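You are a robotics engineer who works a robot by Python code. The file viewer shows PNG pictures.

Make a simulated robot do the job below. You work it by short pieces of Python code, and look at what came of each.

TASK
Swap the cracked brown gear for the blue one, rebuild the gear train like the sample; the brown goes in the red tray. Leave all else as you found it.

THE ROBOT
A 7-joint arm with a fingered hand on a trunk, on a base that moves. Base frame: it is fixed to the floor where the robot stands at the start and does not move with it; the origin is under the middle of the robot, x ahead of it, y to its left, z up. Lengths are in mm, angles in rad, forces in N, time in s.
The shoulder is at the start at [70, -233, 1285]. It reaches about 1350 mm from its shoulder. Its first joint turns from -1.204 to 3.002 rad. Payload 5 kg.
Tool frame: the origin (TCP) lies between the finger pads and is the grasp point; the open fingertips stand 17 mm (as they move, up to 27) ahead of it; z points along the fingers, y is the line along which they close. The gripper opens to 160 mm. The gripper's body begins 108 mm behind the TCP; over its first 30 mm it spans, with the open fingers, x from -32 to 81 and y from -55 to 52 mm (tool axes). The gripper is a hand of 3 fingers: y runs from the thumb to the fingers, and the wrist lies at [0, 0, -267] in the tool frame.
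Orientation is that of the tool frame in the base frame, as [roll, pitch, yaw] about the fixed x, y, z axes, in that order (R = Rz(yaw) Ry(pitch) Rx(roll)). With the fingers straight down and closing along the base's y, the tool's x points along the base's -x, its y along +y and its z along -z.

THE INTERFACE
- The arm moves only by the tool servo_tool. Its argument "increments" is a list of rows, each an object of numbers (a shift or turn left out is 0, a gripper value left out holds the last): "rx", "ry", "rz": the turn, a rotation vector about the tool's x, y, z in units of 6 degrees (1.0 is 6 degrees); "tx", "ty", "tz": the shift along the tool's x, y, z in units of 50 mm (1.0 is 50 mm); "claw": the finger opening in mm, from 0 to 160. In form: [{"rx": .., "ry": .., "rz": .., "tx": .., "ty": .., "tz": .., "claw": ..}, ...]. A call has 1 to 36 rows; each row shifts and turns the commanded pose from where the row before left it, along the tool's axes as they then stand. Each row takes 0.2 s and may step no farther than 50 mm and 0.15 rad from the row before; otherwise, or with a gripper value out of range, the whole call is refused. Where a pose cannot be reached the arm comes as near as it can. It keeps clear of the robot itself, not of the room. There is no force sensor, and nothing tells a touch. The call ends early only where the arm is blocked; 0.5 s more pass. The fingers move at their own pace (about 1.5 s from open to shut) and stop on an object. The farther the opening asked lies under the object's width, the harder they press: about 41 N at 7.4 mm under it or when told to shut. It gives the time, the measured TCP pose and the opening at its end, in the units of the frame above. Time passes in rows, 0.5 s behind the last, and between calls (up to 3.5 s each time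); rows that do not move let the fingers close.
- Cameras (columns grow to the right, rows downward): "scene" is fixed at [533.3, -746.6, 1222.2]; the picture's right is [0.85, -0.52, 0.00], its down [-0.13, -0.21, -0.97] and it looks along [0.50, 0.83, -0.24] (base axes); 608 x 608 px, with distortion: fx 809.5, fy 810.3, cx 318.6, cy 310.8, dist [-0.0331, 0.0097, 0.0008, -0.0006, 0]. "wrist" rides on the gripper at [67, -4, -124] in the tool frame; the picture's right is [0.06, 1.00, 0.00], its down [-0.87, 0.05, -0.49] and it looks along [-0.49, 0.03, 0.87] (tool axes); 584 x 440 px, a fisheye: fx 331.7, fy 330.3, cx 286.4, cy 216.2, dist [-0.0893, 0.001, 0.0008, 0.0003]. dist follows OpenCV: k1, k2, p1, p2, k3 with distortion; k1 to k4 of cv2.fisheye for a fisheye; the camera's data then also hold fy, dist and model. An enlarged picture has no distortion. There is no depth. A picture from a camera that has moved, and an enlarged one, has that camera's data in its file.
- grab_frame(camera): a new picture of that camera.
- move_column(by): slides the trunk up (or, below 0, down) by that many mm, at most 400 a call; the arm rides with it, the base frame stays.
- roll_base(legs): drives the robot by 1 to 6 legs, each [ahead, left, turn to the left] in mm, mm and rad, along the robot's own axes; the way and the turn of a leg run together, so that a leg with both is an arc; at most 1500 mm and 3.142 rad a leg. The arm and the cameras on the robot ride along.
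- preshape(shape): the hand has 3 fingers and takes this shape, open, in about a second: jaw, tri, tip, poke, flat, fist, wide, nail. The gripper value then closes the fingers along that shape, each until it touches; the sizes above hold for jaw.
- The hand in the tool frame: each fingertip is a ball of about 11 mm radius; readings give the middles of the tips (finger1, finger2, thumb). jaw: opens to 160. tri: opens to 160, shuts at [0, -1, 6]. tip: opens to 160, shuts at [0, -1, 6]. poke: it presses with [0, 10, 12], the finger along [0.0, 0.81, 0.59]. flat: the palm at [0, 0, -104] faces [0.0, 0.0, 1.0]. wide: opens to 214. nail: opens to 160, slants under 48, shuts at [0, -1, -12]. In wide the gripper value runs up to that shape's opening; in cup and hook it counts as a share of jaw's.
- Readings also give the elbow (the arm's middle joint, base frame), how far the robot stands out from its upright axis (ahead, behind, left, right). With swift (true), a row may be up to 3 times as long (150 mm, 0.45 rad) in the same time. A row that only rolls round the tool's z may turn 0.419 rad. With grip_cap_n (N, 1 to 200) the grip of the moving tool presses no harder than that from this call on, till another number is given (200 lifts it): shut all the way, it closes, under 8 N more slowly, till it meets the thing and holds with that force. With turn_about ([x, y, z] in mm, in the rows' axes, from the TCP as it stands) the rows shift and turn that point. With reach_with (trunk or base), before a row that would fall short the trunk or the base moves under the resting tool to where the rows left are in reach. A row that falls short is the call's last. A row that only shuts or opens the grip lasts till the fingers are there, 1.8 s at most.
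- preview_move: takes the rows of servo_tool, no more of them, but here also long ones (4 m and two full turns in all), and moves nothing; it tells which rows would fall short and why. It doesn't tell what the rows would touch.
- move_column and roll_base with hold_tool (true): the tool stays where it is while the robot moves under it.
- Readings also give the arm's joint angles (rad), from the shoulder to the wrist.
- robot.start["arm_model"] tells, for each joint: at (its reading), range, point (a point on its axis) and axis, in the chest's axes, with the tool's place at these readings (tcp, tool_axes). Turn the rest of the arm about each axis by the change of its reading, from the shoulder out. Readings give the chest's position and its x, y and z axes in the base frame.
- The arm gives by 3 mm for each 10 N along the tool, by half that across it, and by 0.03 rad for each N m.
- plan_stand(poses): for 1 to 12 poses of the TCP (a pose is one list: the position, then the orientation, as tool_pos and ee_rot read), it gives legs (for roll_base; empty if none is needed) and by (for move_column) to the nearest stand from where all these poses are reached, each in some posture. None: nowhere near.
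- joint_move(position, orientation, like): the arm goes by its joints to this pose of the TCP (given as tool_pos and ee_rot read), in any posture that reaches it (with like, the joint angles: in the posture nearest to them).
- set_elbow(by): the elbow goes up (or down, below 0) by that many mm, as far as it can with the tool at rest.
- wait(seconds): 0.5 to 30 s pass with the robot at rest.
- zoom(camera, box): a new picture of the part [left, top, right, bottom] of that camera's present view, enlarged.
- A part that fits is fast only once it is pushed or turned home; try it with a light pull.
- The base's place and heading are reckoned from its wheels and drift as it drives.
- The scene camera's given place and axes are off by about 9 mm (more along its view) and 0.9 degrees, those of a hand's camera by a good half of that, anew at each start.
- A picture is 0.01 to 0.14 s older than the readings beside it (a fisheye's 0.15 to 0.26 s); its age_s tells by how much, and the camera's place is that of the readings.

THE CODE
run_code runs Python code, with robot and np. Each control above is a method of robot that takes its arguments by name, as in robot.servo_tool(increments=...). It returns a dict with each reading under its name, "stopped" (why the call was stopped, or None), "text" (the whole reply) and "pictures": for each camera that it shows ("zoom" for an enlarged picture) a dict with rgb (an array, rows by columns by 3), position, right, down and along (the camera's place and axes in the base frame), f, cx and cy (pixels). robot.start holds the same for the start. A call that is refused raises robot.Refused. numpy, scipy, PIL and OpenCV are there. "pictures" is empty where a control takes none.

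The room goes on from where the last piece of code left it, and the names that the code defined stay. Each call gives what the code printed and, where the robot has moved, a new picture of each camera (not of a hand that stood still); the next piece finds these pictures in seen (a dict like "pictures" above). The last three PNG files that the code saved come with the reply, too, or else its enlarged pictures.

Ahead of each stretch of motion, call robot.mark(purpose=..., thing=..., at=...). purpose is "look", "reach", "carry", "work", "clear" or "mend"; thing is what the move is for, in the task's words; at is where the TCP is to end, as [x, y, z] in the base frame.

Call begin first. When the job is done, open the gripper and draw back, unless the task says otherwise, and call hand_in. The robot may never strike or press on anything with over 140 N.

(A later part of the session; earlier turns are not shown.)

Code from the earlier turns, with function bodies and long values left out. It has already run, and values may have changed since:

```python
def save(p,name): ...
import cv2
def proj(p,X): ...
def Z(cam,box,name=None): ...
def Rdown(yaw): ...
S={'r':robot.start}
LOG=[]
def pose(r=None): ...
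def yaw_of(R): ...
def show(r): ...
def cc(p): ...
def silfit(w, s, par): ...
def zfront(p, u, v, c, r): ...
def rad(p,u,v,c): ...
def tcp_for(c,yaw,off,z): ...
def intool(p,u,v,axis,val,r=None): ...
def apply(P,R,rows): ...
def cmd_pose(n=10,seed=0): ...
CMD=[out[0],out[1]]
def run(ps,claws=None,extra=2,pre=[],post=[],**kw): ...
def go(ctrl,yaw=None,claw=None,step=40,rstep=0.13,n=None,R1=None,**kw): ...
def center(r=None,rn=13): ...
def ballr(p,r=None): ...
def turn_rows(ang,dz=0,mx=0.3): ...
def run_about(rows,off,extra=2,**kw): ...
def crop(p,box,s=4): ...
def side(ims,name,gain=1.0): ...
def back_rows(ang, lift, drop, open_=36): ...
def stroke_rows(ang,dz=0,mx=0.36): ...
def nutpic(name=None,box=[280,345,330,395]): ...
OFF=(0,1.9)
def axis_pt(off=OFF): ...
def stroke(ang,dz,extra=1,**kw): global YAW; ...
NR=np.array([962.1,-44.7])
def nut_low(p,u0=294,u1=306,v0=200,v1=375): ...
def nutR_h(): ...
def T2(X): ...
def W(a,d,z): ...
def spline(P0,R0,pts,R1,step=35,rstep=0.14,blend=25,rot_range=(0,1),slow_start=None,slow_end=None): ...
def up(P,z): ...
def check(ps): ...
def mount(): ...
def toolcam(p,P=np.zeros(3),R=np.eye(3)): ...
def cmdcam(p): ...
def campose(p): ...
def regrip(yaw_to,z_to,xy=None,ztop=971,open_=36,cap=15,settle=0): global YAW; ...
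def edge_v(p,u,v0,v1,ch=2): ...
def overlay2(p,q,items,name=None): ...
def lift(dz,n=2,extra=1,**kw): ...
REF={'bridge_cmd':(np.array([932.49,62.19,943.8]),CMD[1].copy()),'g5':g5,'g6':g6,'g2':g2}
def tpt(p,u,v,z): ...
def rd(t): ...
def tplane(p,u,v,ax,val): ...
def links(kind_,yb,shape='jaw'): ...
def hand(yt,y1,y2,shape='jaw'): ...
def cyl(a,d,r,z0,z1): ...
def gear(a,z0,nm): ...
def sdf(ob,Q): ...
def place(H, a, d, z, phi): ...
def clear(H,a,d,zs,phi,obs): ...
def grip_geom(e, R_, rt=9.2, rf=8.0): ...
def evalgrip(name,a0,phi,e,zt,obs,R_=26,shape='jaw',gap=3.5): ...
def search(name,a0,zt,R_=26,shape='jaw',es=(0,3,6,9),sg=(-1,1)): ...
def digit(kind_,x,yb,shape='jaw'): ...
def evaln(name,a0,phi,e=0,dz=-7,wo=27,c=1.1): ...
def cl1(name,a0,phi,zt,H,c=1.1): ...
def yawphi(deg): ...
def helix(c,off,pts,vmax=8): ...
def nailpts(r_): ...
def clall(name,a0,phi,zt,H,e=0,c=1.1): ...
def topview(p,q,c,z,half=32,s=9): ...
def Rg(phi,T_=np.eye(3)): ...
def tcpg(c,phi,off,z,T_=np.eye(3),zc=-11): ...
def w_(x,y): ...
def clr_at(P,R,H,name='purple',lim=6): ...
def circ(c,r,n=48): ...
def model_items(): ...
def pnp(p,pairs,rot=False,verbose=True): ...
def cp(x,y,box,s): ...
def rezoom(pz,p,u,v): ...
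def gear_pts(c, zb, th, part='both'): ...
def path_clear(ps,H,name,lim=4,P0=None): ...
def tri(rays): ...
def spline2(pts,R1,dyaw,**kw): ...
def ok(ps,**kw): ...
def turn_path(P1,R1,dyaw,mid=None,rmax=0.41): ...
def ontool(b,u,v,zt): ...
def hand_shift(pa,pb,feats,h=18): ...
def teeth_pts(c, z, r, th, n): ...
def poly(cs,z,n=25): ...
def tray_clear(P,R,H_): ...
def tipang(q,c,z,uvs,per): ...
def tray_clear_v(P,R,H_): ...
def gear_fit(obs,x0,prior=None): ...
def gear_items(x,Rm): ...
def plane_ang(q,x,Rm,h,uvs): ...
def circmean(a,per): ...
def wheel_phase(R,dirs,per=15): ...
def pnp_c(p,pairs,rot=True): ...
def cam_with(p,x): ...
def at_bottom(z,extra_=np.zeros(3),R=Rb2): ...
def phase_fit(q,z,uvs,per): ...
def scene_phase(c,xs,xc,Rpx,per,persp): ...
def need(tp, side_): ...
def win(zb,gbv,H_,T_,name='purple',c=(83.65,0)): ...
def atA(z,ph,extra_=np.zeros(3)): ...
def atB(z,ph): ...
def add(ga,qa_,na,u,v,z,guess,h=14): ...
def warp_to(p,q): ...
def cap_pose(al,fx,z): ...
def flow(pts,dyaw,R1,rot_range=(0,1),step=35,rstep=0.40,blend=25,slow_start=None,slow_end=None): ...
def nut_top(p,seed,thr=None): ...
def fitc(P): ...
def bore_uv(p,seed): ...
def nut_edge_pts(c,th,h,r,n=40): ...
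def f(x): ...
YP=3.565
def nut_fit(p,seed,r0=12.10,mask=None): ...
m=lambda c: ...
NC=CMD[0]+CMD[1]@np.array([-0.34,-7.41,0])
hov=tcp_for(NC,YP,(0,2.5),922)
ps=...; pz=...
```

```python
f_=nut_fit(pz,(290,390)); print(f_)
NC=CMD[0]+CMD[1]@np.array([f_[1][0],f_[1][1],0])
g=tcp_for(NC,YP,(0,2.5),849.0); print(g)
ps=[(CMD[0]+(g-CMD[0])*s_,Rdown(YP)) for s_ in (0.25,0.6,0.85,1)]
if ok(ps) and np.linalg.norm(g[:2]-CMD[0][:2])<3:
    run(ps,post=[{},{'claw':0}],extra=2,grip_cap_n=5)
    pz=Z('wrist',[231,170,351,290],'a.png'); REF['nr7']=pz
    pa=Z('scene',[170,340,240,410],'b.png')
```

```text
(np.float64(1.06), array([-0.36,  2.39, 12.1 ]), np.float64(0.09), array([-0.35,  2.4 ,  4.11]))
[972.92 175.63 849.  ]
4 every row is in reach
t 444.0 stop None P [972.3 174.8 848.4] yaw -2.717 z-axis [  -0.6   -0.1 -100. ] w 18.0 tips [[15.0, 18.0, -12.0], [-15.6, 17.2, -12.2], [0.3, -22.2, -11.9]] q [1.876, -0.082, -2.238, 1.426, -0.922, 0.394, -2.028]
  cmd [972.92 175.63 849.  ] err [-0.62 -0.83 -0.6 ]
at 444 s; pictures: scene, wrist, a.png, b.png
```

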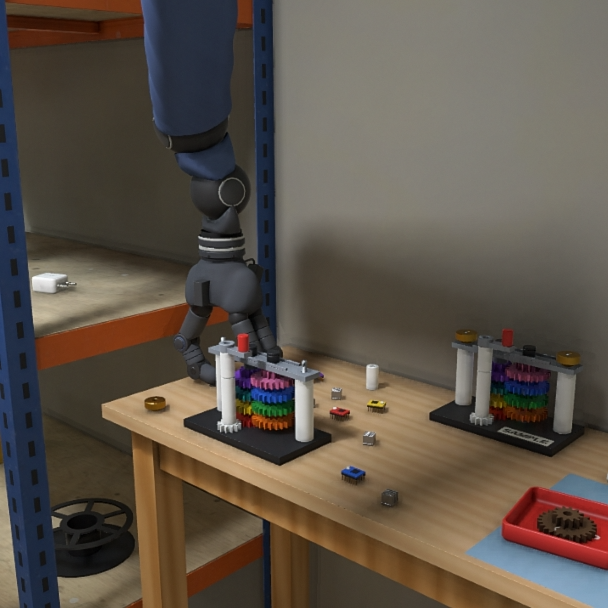

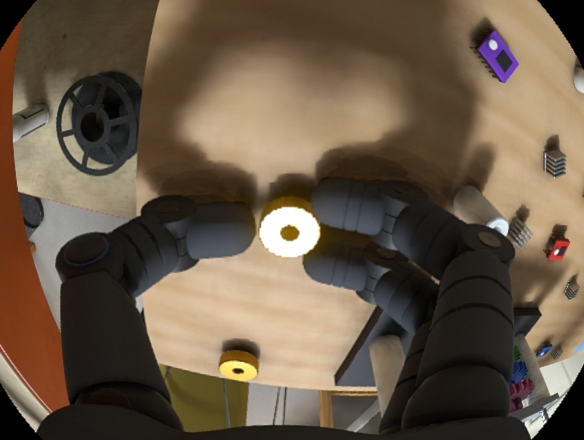

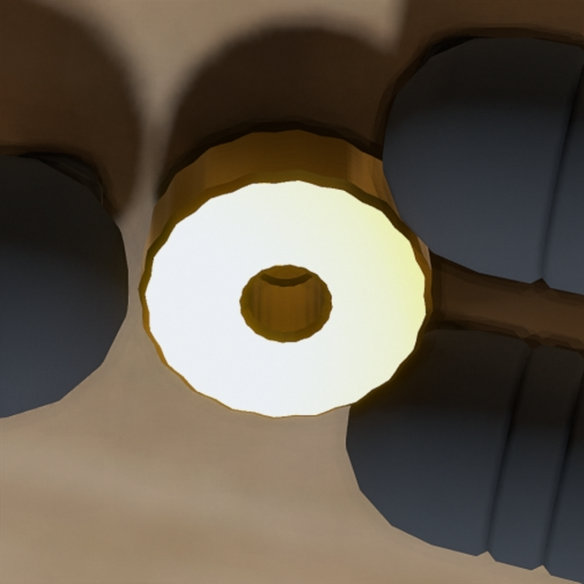

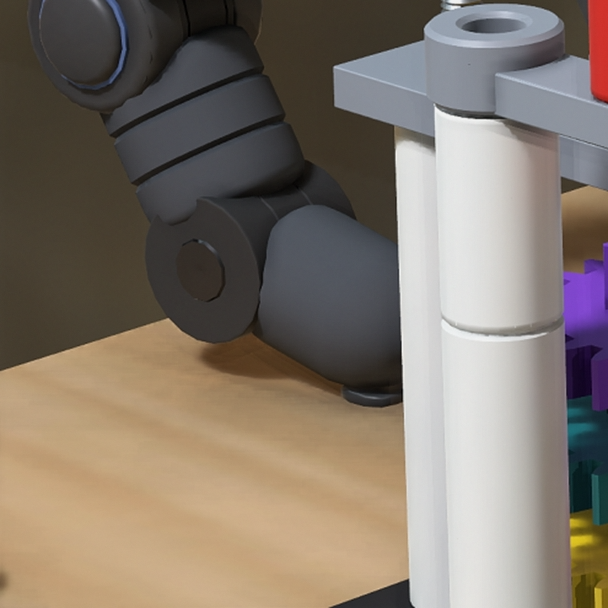

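```python
r=robot.grab_frame(camera='wrist'); print(r['text'][:400])
pz=Z('wrist',[231,170,351,290],'a.png'); REF['nr8']=pz
print(nut_fit(REF['nr7'],(290,390)), nut_fit(pz,(290,390)))
```

```text
taken
(np.float64(-14.77), array([ 0.57,  1.94, 12.1 ]), np.float64(0.09), array([0.57, 1.94, 4.13])) (np.float64(-14.87), array([ 0.63,  1.93, 12.1 ]), np.float64(0.09), array([0.63, 1.94, 4.11]))
at 444 s; pictures: a.png
```

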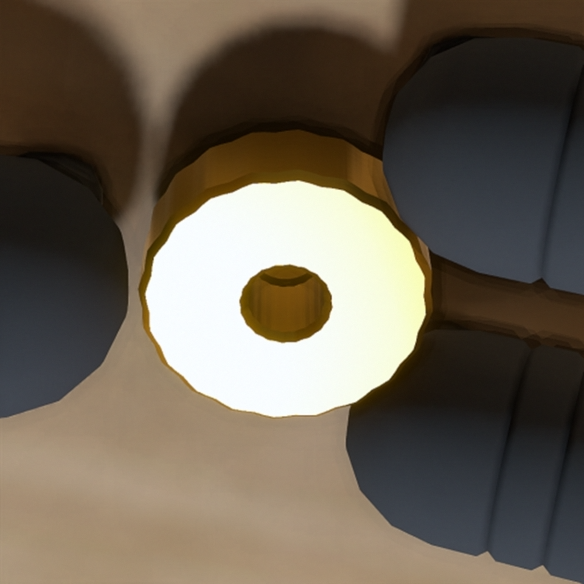

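```python
run([(CMD[0]+np.array([0,0,0.8]),CMD[1])],[0],extra=2,grip_cap_n=9)
pz=Z('wrist',[231,170,351,290],'a.png'); REF['nr9']=pz; print(nut_fit(pz,(290,390)))
```

```text
t 444.8 stop None P [972.6 174.4 848.1] yaw -2.715 z-axis [  -0.6   -0.2 -100. ] w 15.3 tips [[14.8, 17.0, -11.4], [-14.6, 15.9, -11.7], [0.0, -21.2, -13.7]] q [1.876, -0.082, -2.238, 1.428, -0.922, 0.393, -2.028]
  cmd [972.92 175.63 849.8 ] err [-0.32 -1.23 -1.7 ]
(np.float64(-14.82), array([ 0.34,  1.24, 12.1 ]), np.float64(0.45), array([0.35, 1.28, 4.19]))
at 445 s; pictures: scene, wrist, a.png
```

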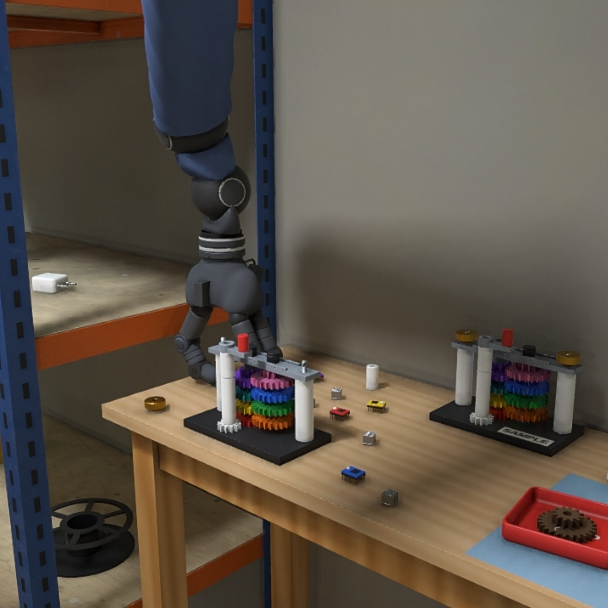

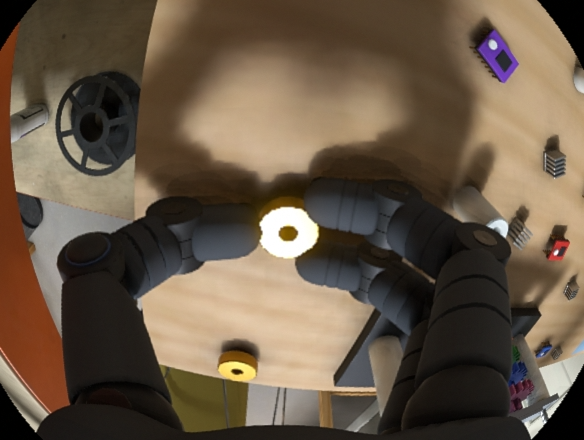

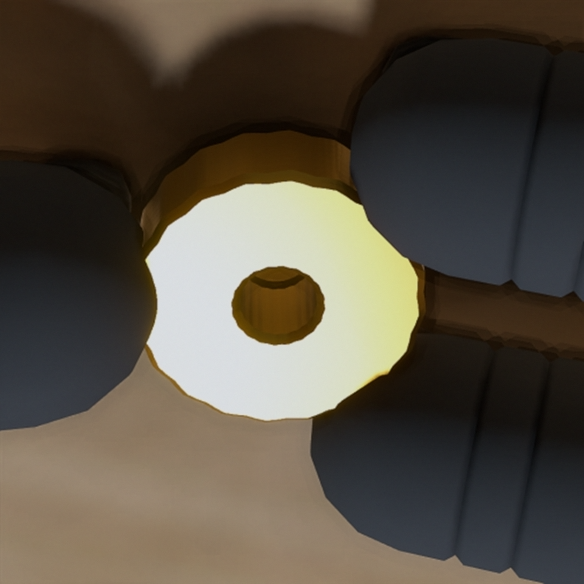

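```python
robot.mark(purpose='carry',thing='right brass nut onto the right stud',at=[float(x) for x in tcp_for(NR,4.25,(0.3,1.3),942.5)])
run([(CMD[0]+np.array([0,0,d]),CMD[1]) for d in (2,6,10)],extra=1)
def bore_fit(p,seed,zt):
    cs=nut_top(p,seed); Pb=np.array([ontool(p,u,v,zt) for u,v in cs[1]]); xb,sd=fitc(Pb); e=cv2.fitEllipse(Pb[:,:2].astype('float32')*100); return np.round(xb,2),round(sd,3),np.round(np.array(e[1])/200,2),round(e[2])
pz=Z('wrist',[231,170,351,290],'a.png'); REF['nr10']=pz
print(bore_fit(REF['nr9'],(290,390),-14.8)); print(bore_fit(pz,(290,390),-14.8))
```

```text
t 445.8 stop None P [972.4 175.5 859.7] yaw -2.715 z-axis [  -0.6   -0.1 -100. ] w 15.1 tips [[14.8, 17.0, -11.4], [-14.6, 15.9, -11.7], [0.0, -21.2, -13.7]] q [1.888, -0.079, -2.231, 1.435, -0.927, 0.4, -2.026]
  cmd [972.92 175.63 859.8 ] err [-0.52 -0.13 -0.1 ]
(array([0.33, 1.28, 4.19]), np.float64(0.043), array([4.16, 4.22]), 115)
(array([0.68, 1.24, 4.15]), np.float64(0.051), array([4.1, 4.2]), 120)
at 446 s; pictures: scene, wrist, a.png
```

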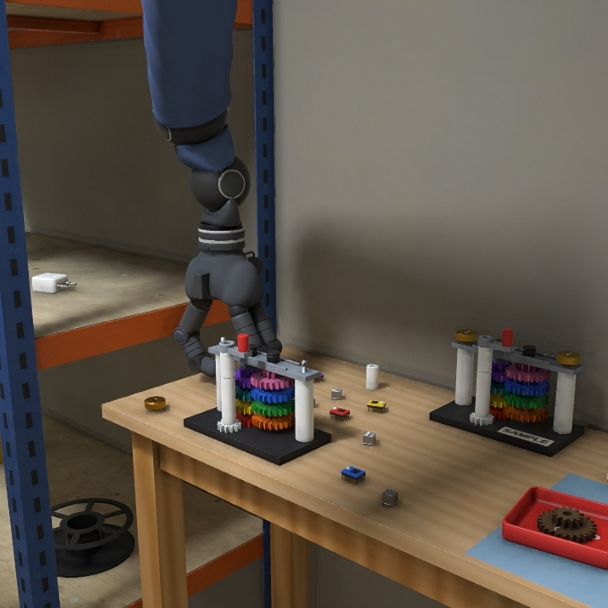

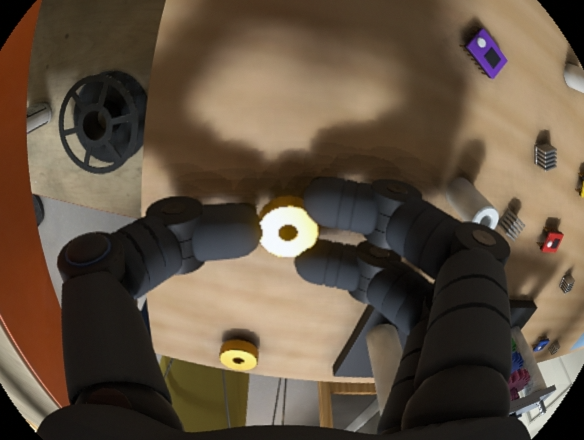

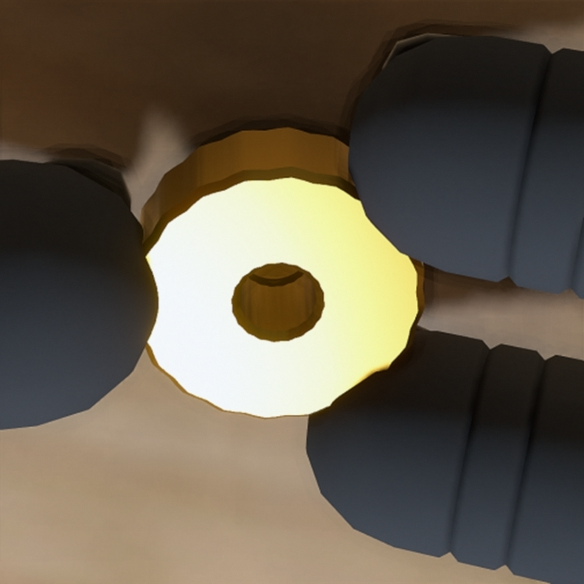

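```python
show(robot.wait(seconds=2))
pz=Z('wrist',[231,170,351,290],'a.png'); REF['nr11']=pz
print(bore_fit(REF['nr10'],(290,390),-14.8)); print(bore_fit(pz,(290,390),-14.8))
```

```text
t 447.8 stop None P [972.3 175.5 859.5] yaw -2.715 z-axis [  -0.6   -0.1 -100. ] w 14.7 tips [[14.8, 17.0, -11.4], [-14.6, 15.9, -11.7], [0.0, -21.2, -13.7]] q [1.888, -0.079, -2.231, 1.435, -0.927, 0.401, -2.026]
(array([0.68, 1.24, 4.15]), np.float64(0.051), array([4.1, 4.2]), 120)
(array([0.63, 1.12, 4.14]), np.float64(0.047), array([4.1 , 4.18]), 123)
at 448 s; pictures: scene, wrist, a.png
```

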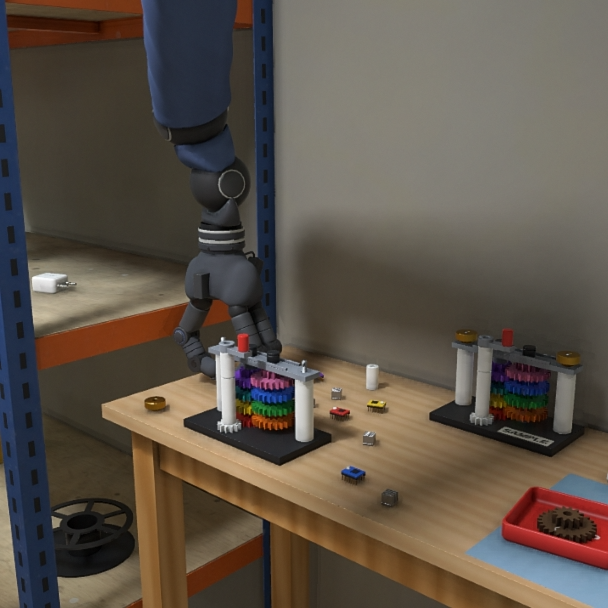

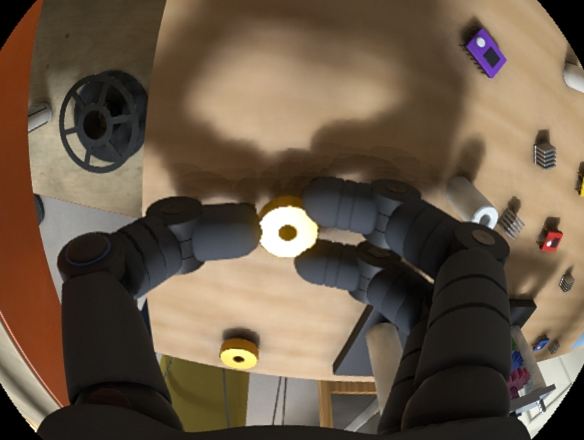

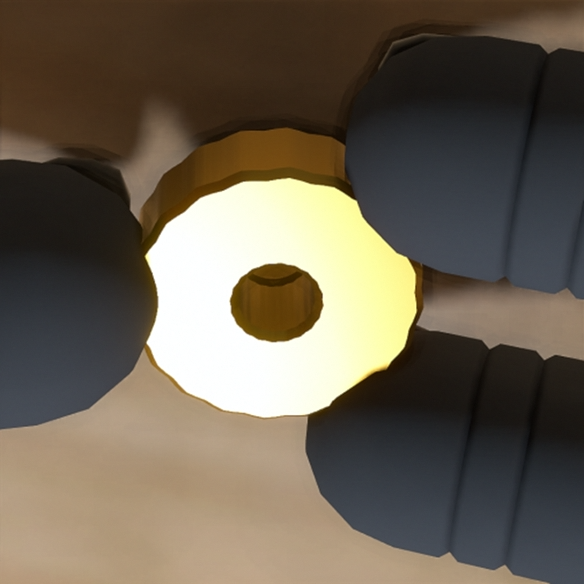

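```python
NO=(0.3,1.1); Hn=hand(21.2,17,16,'nail'); Hn28=hand(27,25,25,'nail')
for y in (2.3,2.65,2.9,3.2,3.565,4.25):
    print(y,clr_at(tcp_for(NR,y,NO,943),Rdown(y),Hn,'full',8),clr_at(tcp_for(NR,y,NO,943),Rdown(y),Hn28,'full',8))
YS=2.65
hov=tcp_for(NR,YS,NO,990)
ps=flow([np.r_[CMD[0][:2],985],hov],YS-YP,Rdown(YS),rot_range=(0.2,0.95),blend=[70],step=28,rstep=0.13,slow_start=(8,8),slow_end=(2,4))
print([tuple(int(x) for x in np.round(T2(p[0]))) for p in ps]); print(path_clear(ps,Hn,'full',20)); good=ok(ps)
```

```text
2.3 {'bridge': (5.7, 66), 'rail1': (5.0, 211), 'rail2': (3.9, 66)} {'bridge': (6.4, 138), 'rail2': (4.6, 66)}
2.65 {'studR': (8.0, 144), 'bridge': (5.7, 66), 'rail2': (3.3, 69)} {'bridge': (5.7, 66), 'rail2': (3.3, 66)}
2.9 {'studR': (8.0, 144), 'bridge': (5.4, 0), 'rail2': (3.0, 0), 'capB': (3.2, 22)} {'bridge': (5.5, 0), 'rail2': (3.1, 0), 'capB': (4.4, 22)}
3.2 {'studR': (7.9, 144), 'bridge': (5.4, 0), 'rail1': (7.2, 66), 'rail2': (3.3, 71), 'capB': (-1.5, 3)} {'bridge': (5.4, 0), 'rail2': (3.3, 68), 'capB': (-3.1, 2)}
3.565 {'studR': (8.0, 144), 'bridge': (5.4, 0), 'rail1': (3.3, 69), 'rail2': (6.5, 68), 'capB': (-2.2, 3)} {'bridge': (5.4, 0), 'rail1': (3.3, 69), 'rail2': (7.2, 68), 'capB': (-4.0, 2)}
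4.25 {'studR': (7.9, 0), 'knob': (1.7, 8), 'arm': (2.5, 29), 'bridge': (5.7, 67), 'rail1': (3.4, 71)} {'knob': (-0.5, 31), 'arm': (-1.4, 29), 'bridge': (5.7, 68), 'rail1': (3.3, 68)}
[(209, 71, 867), (209, 71, 879), (209, 71, 902), (208, 71, 929), (201, 69, 955), (185, 63, 975), (161, 55, 985), (136, 47, 987), (111, 38, 987), (86, 29, 988), (60, 21, 989), (35, 12, 989), (16, 6, 990), (5, 2, 990), (1, 1, 990)]
{}
15 every row is in reach
at 448 s; pictures: scene, wrist
```

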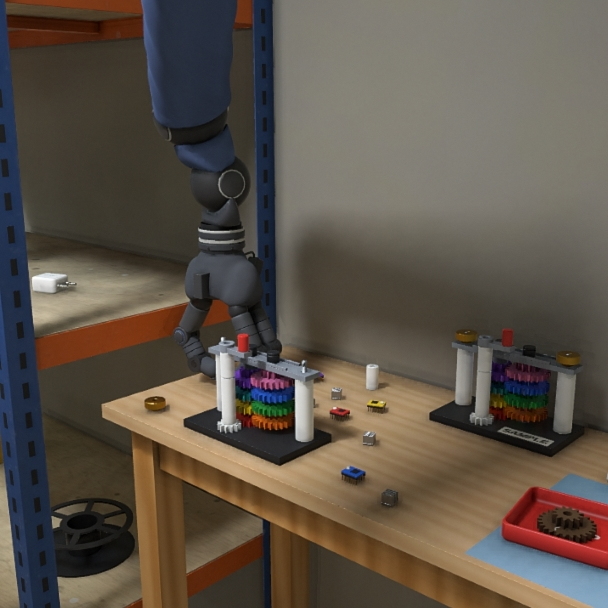

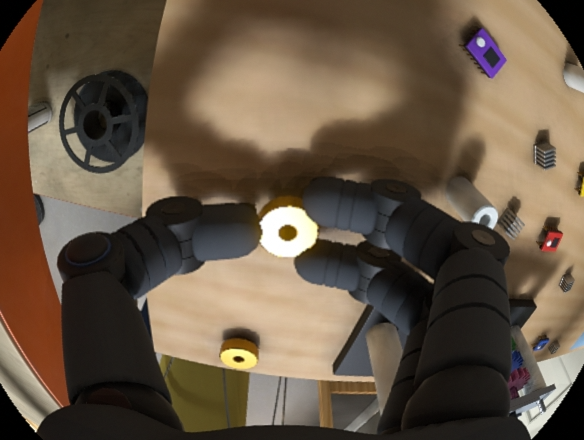

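```python
if good:
    run(ps); YAW=YS
    pz=Z('wrist',[221,130,361,270],'a.png'); REF['nr12']=pz
    pa=Z('scene',[255,290,355,390],'b.png'); REF['nr12s']=pa
```

```text
t 451.3 stop None P [963.7 -44.5 988.5] yaw 2.655 z-axis [  -0.2   -0.2 -100. ] w 14.6 tips [[15.0, 15.9, -12.5], [-14.6, 15.9, -11.7], [0.2, -20.4, -13.7]] q [2.026, 0.335, -2.117, 1.724, -1.127, 0.363, -1.3]
  cmd [962.35 -43.59 990.  ] err [ 1.35 -0.91 -1.5 ]
at 451 s; pictures: scene, wrist, a.png, b.png
```

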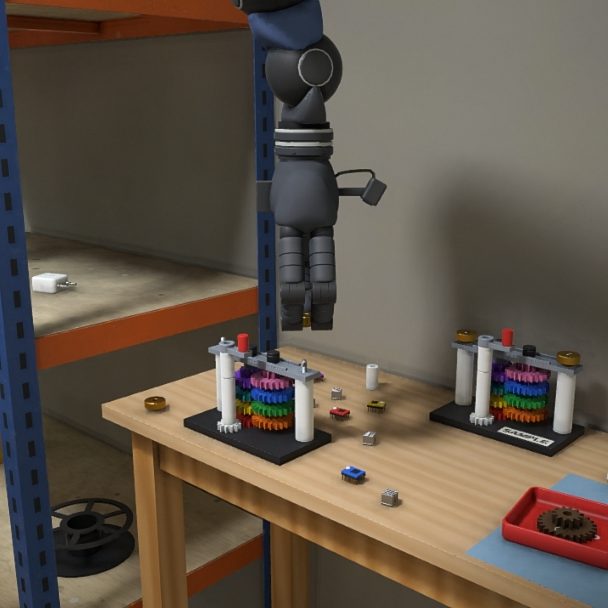

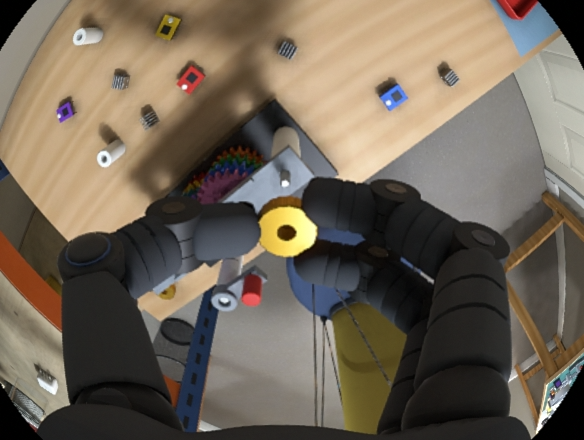

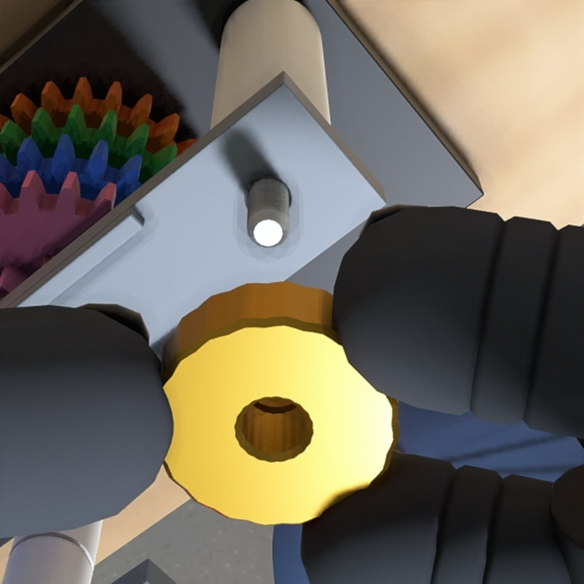

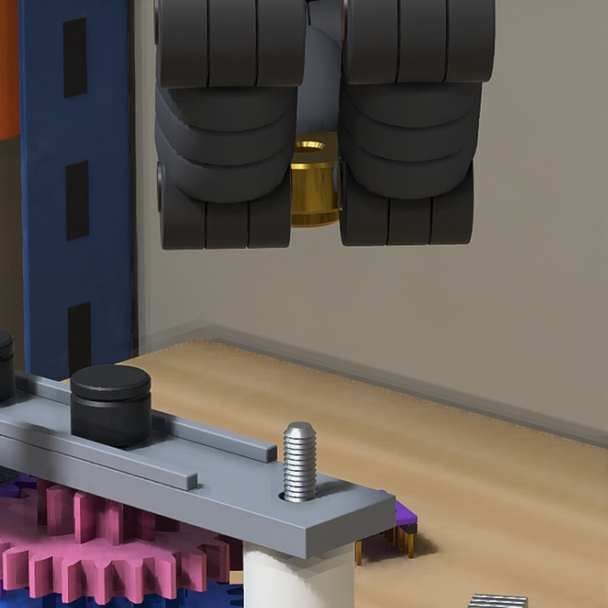

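```python
cs=nut_top(pz,(274,490),thr=150)
Pb=np.array([ontool(pz,u,v,-14.3) for u,v in cs[1]]); xb,sd=fitc(Pb); print('bore tool',xb,sd)
st=nut_top(pz,(267,232),thr=235)[0]; su=st.mean(0); print(su)
for zt in (36,37.2,38.5): print(zt,'stud tool',ontool(pz,*su,zt))
print('stud base', [ontool(pz,269,195,zt) for zt in (50.9,)])
q=cc(pa)
print('scene proj stud',proj(q,np.r_[NR,952.8]),'nut at cmd',proj(q,CMD[0]+CMD[1]@np.array([xb[0],xb[1],-14.3])),'above stud',proj(q,np.r_[NR,1004.3]))
p2=Z('scene',[290,305,325,340],'a.png'); p3=Z('scene',[287,350,322,385],'b.png')
print(proj(cc(p2),np.r_[NR,1004.3]),proj(cc(p3),np.r_[NR,952.8]))
```

```text
bore tool [0.35 0.64 4.1 ] 0.046306346702397055
[267.86 232.54]
36 stud tool [ 0.18 -0.35 36.  ]
37.2 stud tool [-0.35 -0.33 37.2 ]
38.5 stud tool [-0.93 -0.3  38.5 ]
stud base [array([-0.42, -0.27, 50.9 ])]
scene proj stud [[299.87 424.94]] nut at cmd [[298.89 144.26]] above stud [[298.76 144.94]]
[[253.43 173.56]] [[301.68 190.28]]
at 451 s; pictures: a.png, b.png
```

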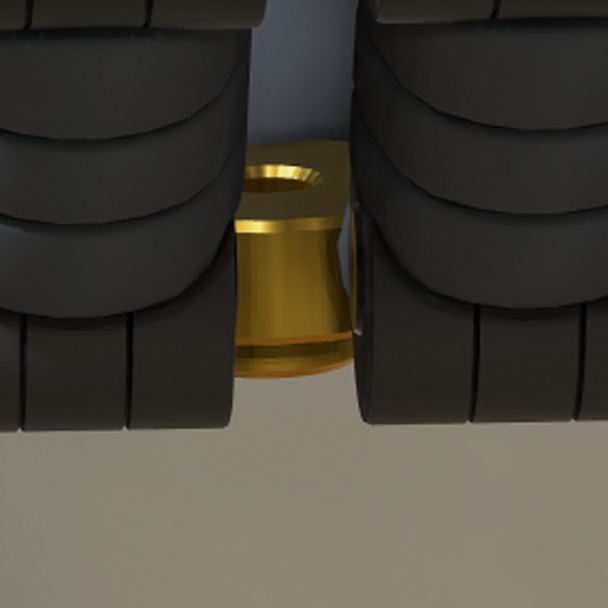

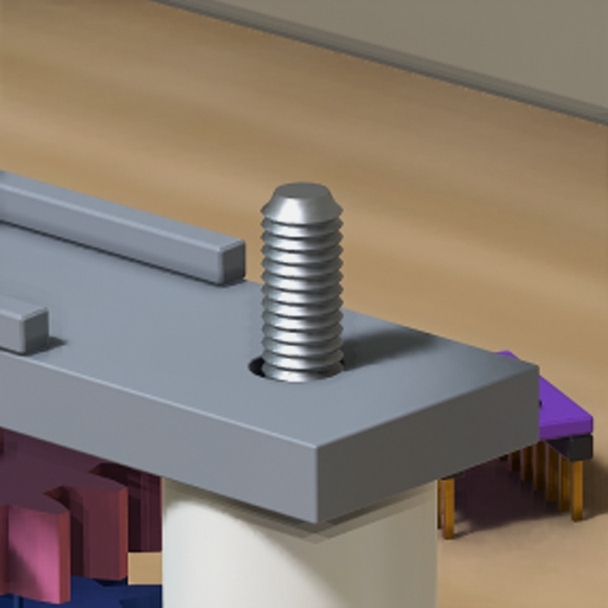

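```python
g=CMD[0]+CMD[1]@np.array([-0.78,-0.97,0]); g[2]=944.0; print(g)
ps=spline(CMD[0],CMD[1],[np.r_[g[:2],968],g],CMD[1],step=14,blend=8,slow_end=(10,3))
print([round(float(p[0][2]),1) for p in ps])
if ok(ps):
    run(ps)
    pz=Z('wrist',[231,170,351,290],'a.png'); REF['nr13']=pz
    pa=Z('scene',[255,315,355,415],'b.png'); REF['nr13s']=pa
    print(bore_fit(pz,(290,390),-14.3))
```

```text
[962.12 -42.37 944.  ]
[980.8, 967.4, 956.5, 952.6, 949.7, 946.9, 944.0]
7 every row is in reach
t 453.3 stop None P [962.4 -42.9 942.7] yaw 2.655 z-axis [  -0.2   -0.2 -100. ] w 14.5 tips [[15.0, 15.9, -12.5], [-14.6, 15.9, -11.7], [0.2, -20.4, -13.7]] q [1.969, 0.33, -2.131, 1.719, -1.1, 0.307, -1.295]
  cmd [962.12 -42.37 944.  ] err [ 0.28 -0.53 -1.3 ]
(array([0.47, 0.75, 4.14]), np.float64(0.046), array([4.1 , 4.18]), 22)
at 453 s; pictures: scene, wrist, a.png, b.png
```

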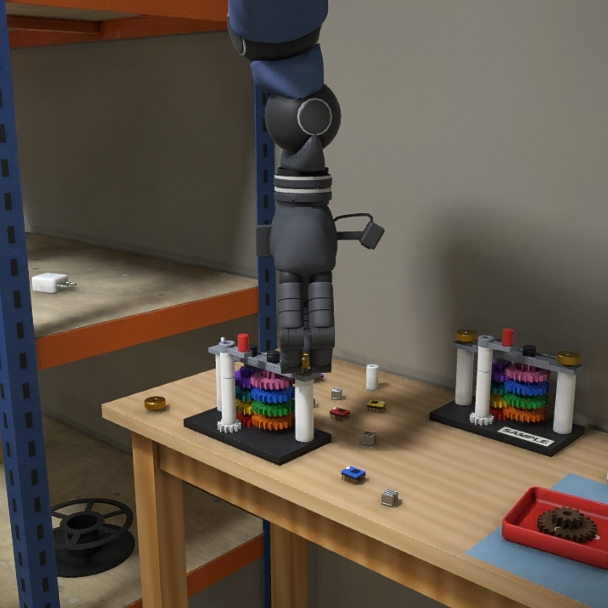

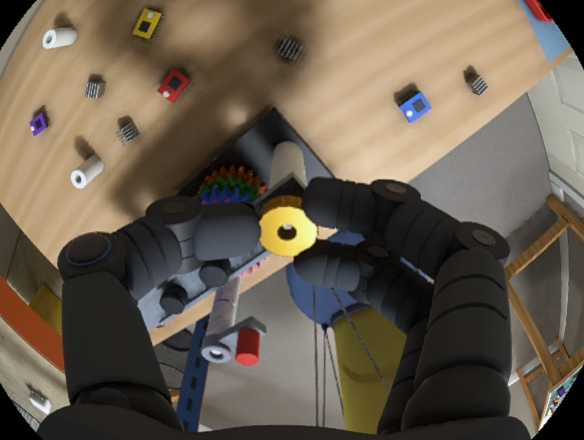

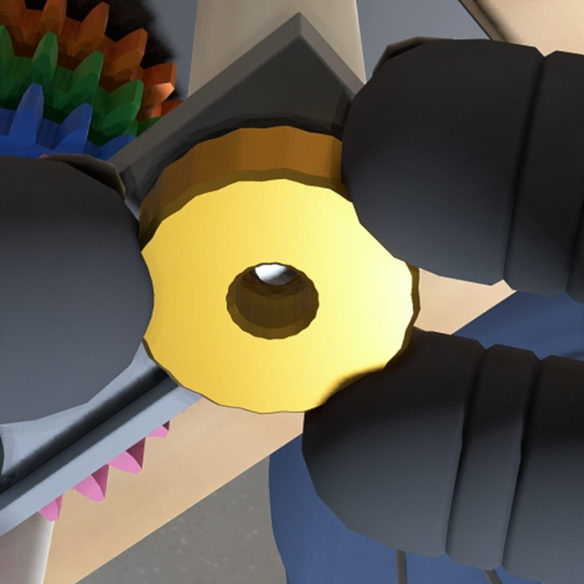

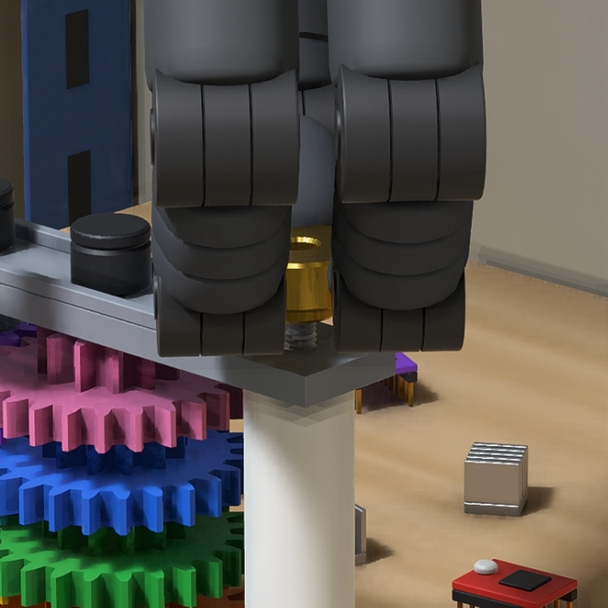

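```python
robot.mark(purpose='clear',thing='right brass nut',at=[float(x) for x in np.r_[CMD[0][:2],986]])
up=np.r_[CMD[0][:2],986]
ps=spline(CMD[0],CMD[1],[up],CMD[1],step=18,slow_start=(6,5))
if ok(ps):
    run(ps,pre=[{'claw':29},{}],extra=0)
    show(robot.preshape(shape='jaw'))
    pa=Z('scene',[255,315,355,415],'b.png'); REF['nr14s']=pa; print('above seat',(356.1-nut_low(pa))/5.5)
    H36=hand(30.3,28.3,28.3,'jaw')
    g=tcp_for(NR,4.25,OFF,963.7); print(g)
    u=np.cumsum([0.04,0.09,0.12,0.135,0.135,0.14,0.14,0.14,0.14,0.14,0.14,0.12,0.08,0.04]); u/=u[-1]
    zz=[986,986,986,986,986,985,983,980,977,975,973,970,966,963.7]
    ps=[(np.r_[CMD[0][:2]+(g[:2]-CMD[0][:2])*s_,z],Rdown(YS+(4.25-YS)*s_)) for s_,z in zip(u,zz)]
    print(path_clear(ps,H36,'full',10)); good=ok(ps)
```

```text
5 every row is in reach
t 456.2 stop None P [962.2 -42.  985.5] yaw 2.655 z-axis [  -0.2   -0.2 -100. ] w 27.7 tips [[15.2, 25.3, -12.0], [-14.5, 25.3, -12.5], [-0.4, -26.9, -13.3]] q [2.023, 0.333, -2.119, 1.726, -1.124, 0.358, -1.297]
  cmd [962.12 -42.37 986.  ] err [ 0.08  0.37 -0.5 ]
t 457.1 stop None P [962.2 -42.1 985.4] yaw 2.655 z-axis [  -0.2   -0.2 -100. ] w 157.9 tips [[14.4, 89.1, 6.9], [-14.8, 88.8, 7.1], [0.7, -89.1, 6.2]] q [2.023, 0.333, -2.119, 1.726, -1.124, 0.358, -1.297]
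above seat 4.090476744542095
[960.4  -43.85 963.7 ]
{'capB': (8.5, 68, 8, 977.0), 'knob': (6.6, 29, 13, 965.4), 'rail1': (9.1, 0, 13, 963.7)}
14 every row is in reach
at 457 s; pictures: scene, wrist, b.png
```

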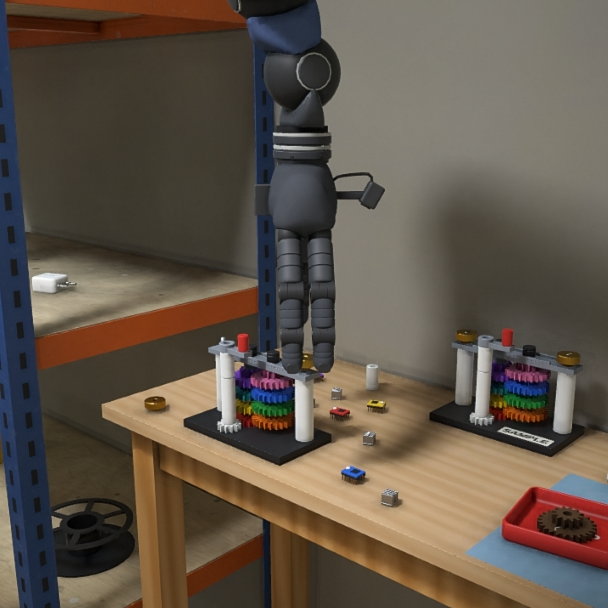

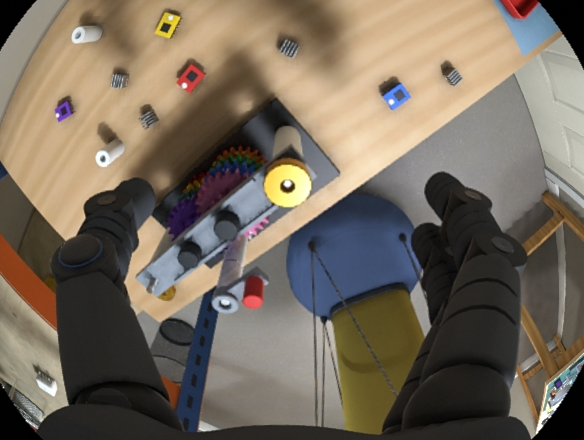

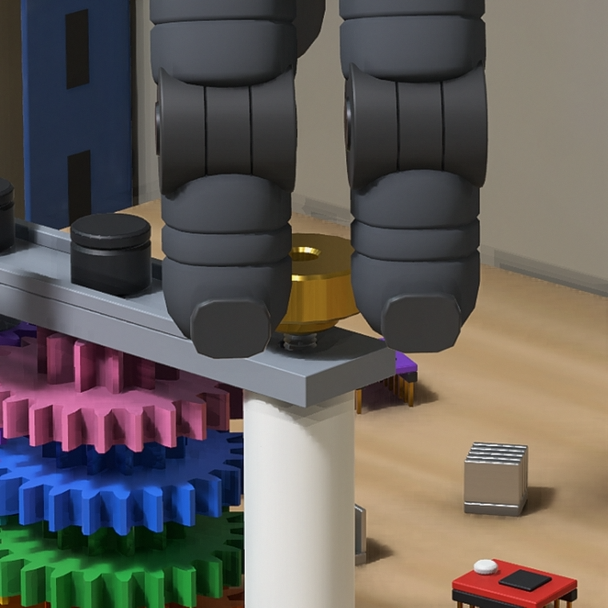

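```python
if good:
    robot.mark(purpose='reach',thing='right brass nut, to screw it on',at=[float(x) for x in g])
    run(ps,[36]+[None]*(len(ps)-1),post=[{},{'claw':0}],extra=3,grip_cap_n=25); YAW=4.25
    print(center())
    pz=Z('wrist',[231,150,351,270],'a.png'); REF['nr15']=pz
    pa=Z('scene',[255,315,355,415],'b.png'); REF['nr15s']=pa; print('above seat',(356.1-nut_low(pa))/5.5)
```

```text
t 462.4 stop None P [961.3 -45.5 967.3] yaw -2.037 z-axis [  -0.9    0.  -100. ] w 11.6 tips [[15.4, 14.6, 5.2], [-14.8, 12.1, 4.6], [0.3, -11.5, 0.9]] q [2.087, 0.278, -2.274, 1.738, -0.956, 0.407, -2.834]
  cmd [960.4  -43.85 963.7 ] err [ 0.9  -1.65  3.6 ]
(array([0.85, 6.26, 6.07]), array([967.22, -47.55, 961.24]))
above seat 4.042344144632642
at 462 s; pictures: scene, wrist, a.png, b.png
```

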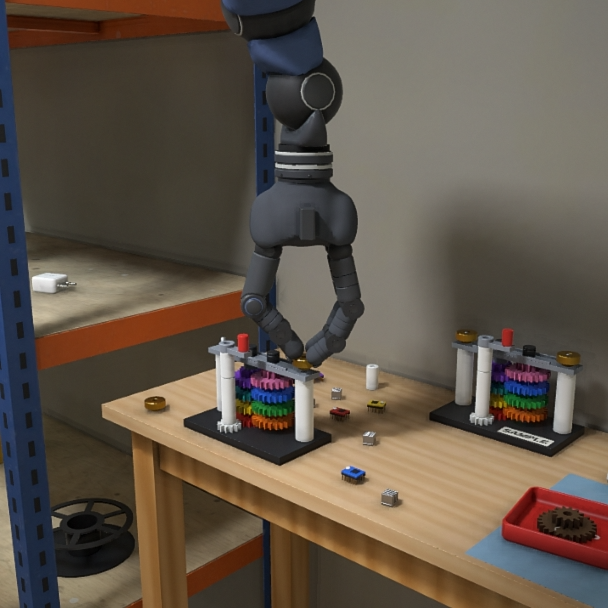

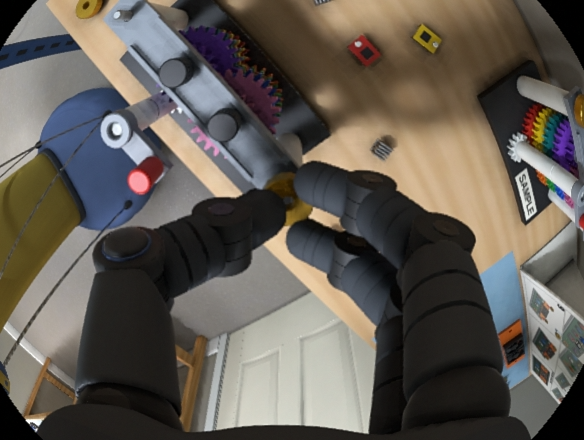

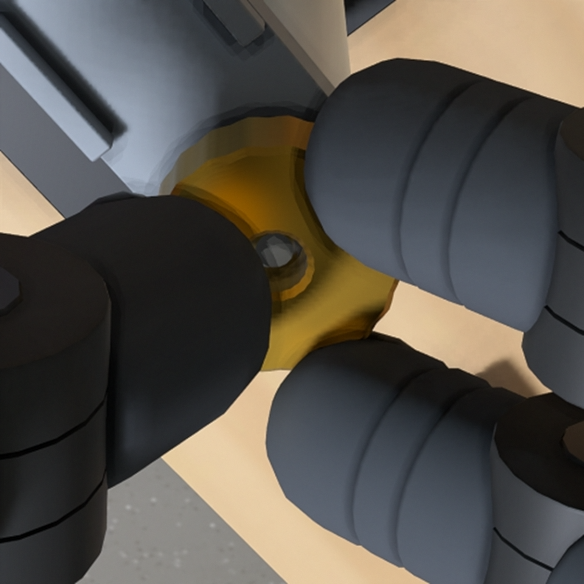

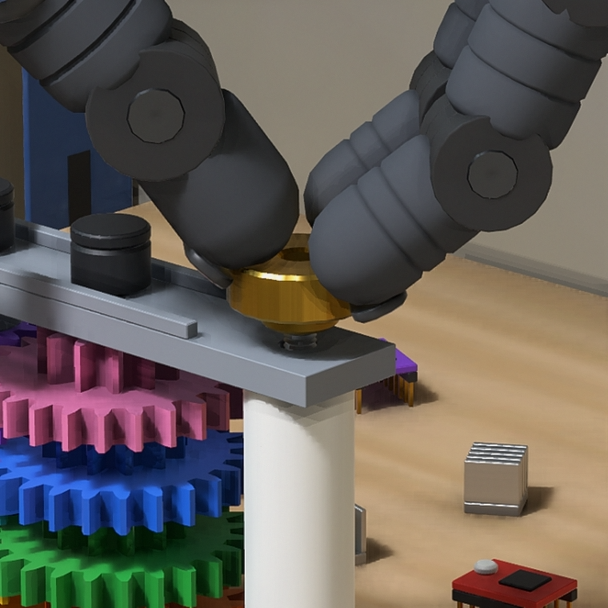

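```python
robot.mark(purpose='work',thing='screw on the right brass nut',at=[float(x) for x in tcp_for(NR,-1.55,OFF,960)])
rows=stroke_rows(-5.8,-0.9)
print(robot.preview_move(increments=rows)['text'].split('\n')[0])
r=run_about(rows,OFF,extra=0); YAW-=5.8
pa=Z('scene',[255,315,355,415],'b.png'); REF['nr16s']=pa; print('above seat',(356.1-nut_low(pa))/5.5)
pz=Z('wrist',[231,150,351,270],'a.png')
```

```text
every row is in reach
t 466.9 stop None P [962.2 -45.5 966.1] yaw -1.549 z-axis [   0.3    0.2 -100. ] w 12.1 tips [[15.4, 13.3, 5.3], [-14.8, 12.1, 4.6], [0.3, -11.5, 0.9]] q [1.892, 0.384, -1.96, 1.71, -1.265, 0.251, 2.857]
  cmd [960.2  -44.74 962.8 ] err [ 2.   -0.76  3.3 ]
above seat 3.11521248887458
at 467 s; pictures: scene, wrist, b.png, a.png
```

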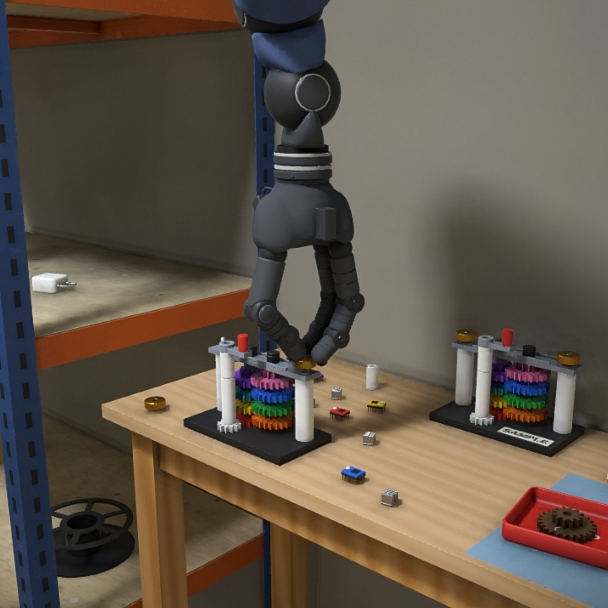

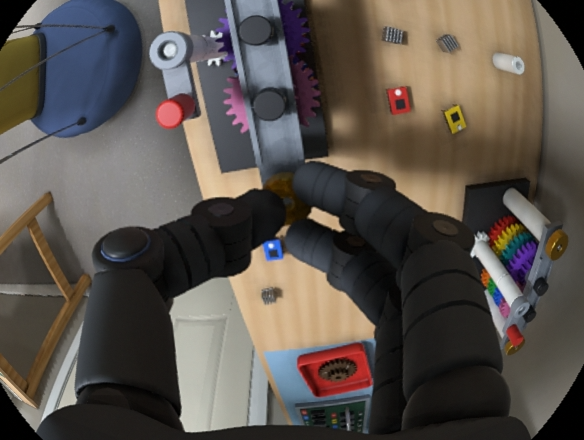

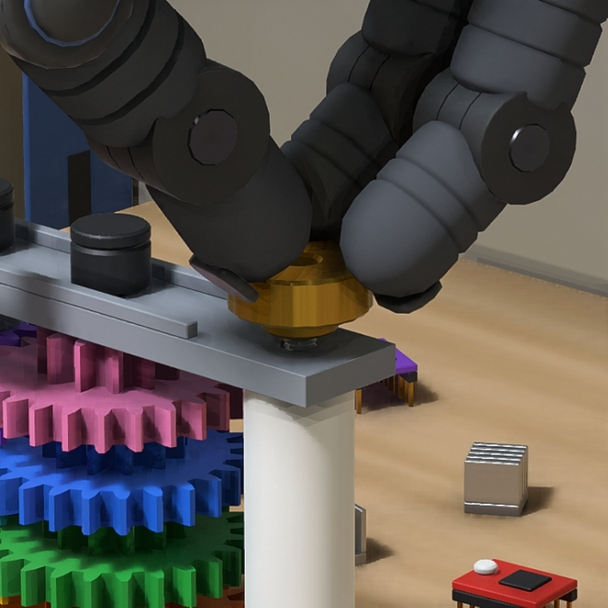

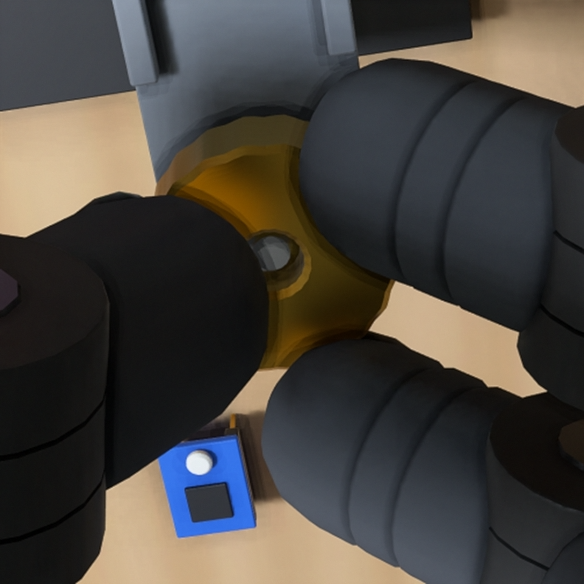

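```python
def hR():
    pa=Z('scene',[255,315,355,415]); return (356.1-nut_low(pa))/5.5,pa
h=3.12
for k in range(2):
    r=regrip(4.25,953.1+h+6.4,ztop=973,cap=25,settle=4)
    print('after grip',hR()[0])
    if r['stopped'] or not(9<r['width']<15) or pose()[0][2]<961.8: print('CHECK'); break
    r=run_about(stroke_rows(-5.8,-0.9),OFF,extra=0); YAW-=5.8
    h,pa=hR(); print('above seat',h)
    if r['stopped']: break
save(pa,'b.png')
```

```text
t 473.8 stop None P [960.9 -45.9 961.1] yaw -2.035 z-axis [  -0.3    0.5 -100. ] w 14.3 tips [[15.3, 17.2, 5.7], [-14.1, 14.2, 4.9], [0.3, -18.9, 3.9]] q [2.143, 0.23, -2.381, 1.759, -0.826, 0.431, -2.782]
  cmd [960.4  -43.85 962.62] err [ 0.5  -2.05 -1.52]
after grip 3.129290900328587
CHECK
at 474 s; pictures: scene, wrist, b.png
```

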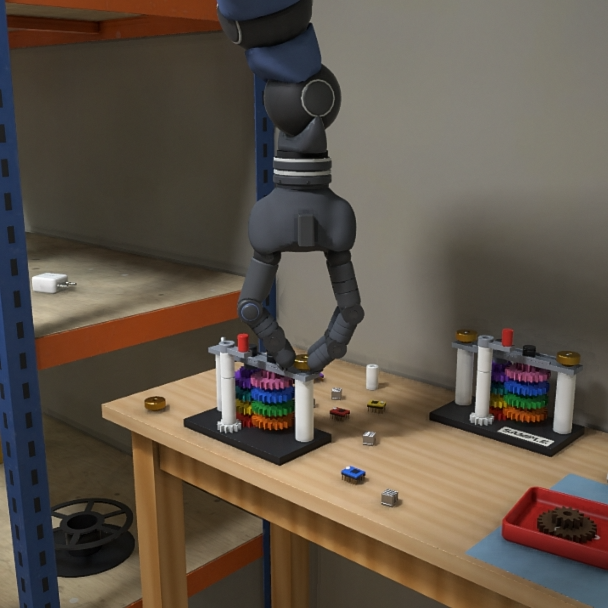

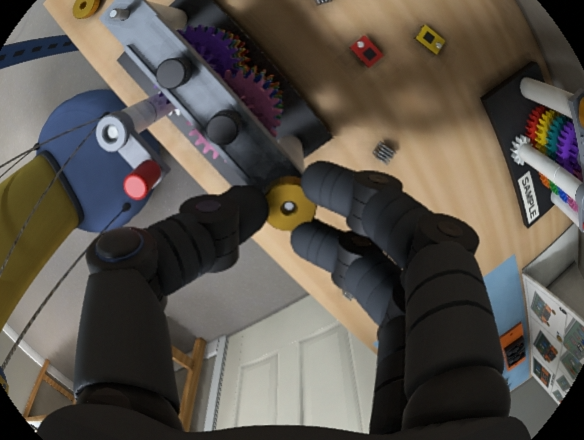

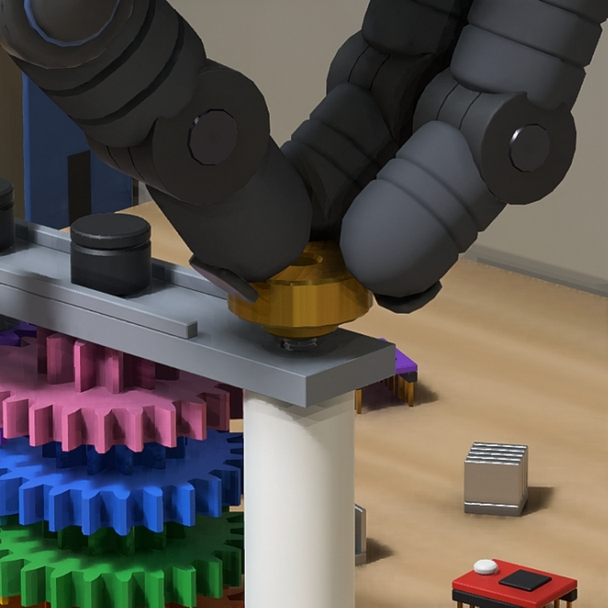

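```python
h,pa=hR(); save(pa,'b.png'); print(h)
pz=Z('wrist',[231,150,351,270],'a.png')
cs=nut_top(pz,(250,220),thr=60) if False else None
t=np.array(S['r']['fingertips']); Hc=hand(-t[2,1],t[0,1],t[1,1],'jaw')
for dz in (0,-0.9):
    ps=[(tcp_for(NR,y,OFF,961.1+dz),Rdown(y)) for y in np.linspace(4.25,-1.55,60)]
    print(dz,path_clear(ps,Hc,'full',6))
```

```text
3.128605696688179
0 {'bridge': (3.5, 68, 0, 961.1), 'rail1': (1.1, 68, 0, 961.1), 'rail2': (1.1, 68, 10, 961.1), 'studR': (6.0, 144, 8, 961.1), 'capB': (5.7, 74, 46, 961.1)}
-0.9 {'bridge': (2.6, 68, 0, 960.2), 'rail1': (0.2, 68, 0, 960.2), 'studR': (5.9, 144, 1, 960.2), 'rail2': (0.2, 68, 10, 960.2), 'capB': (5.1, 74, 46, 960.2)}
at 474 s; pictures: b.png, a.png
```

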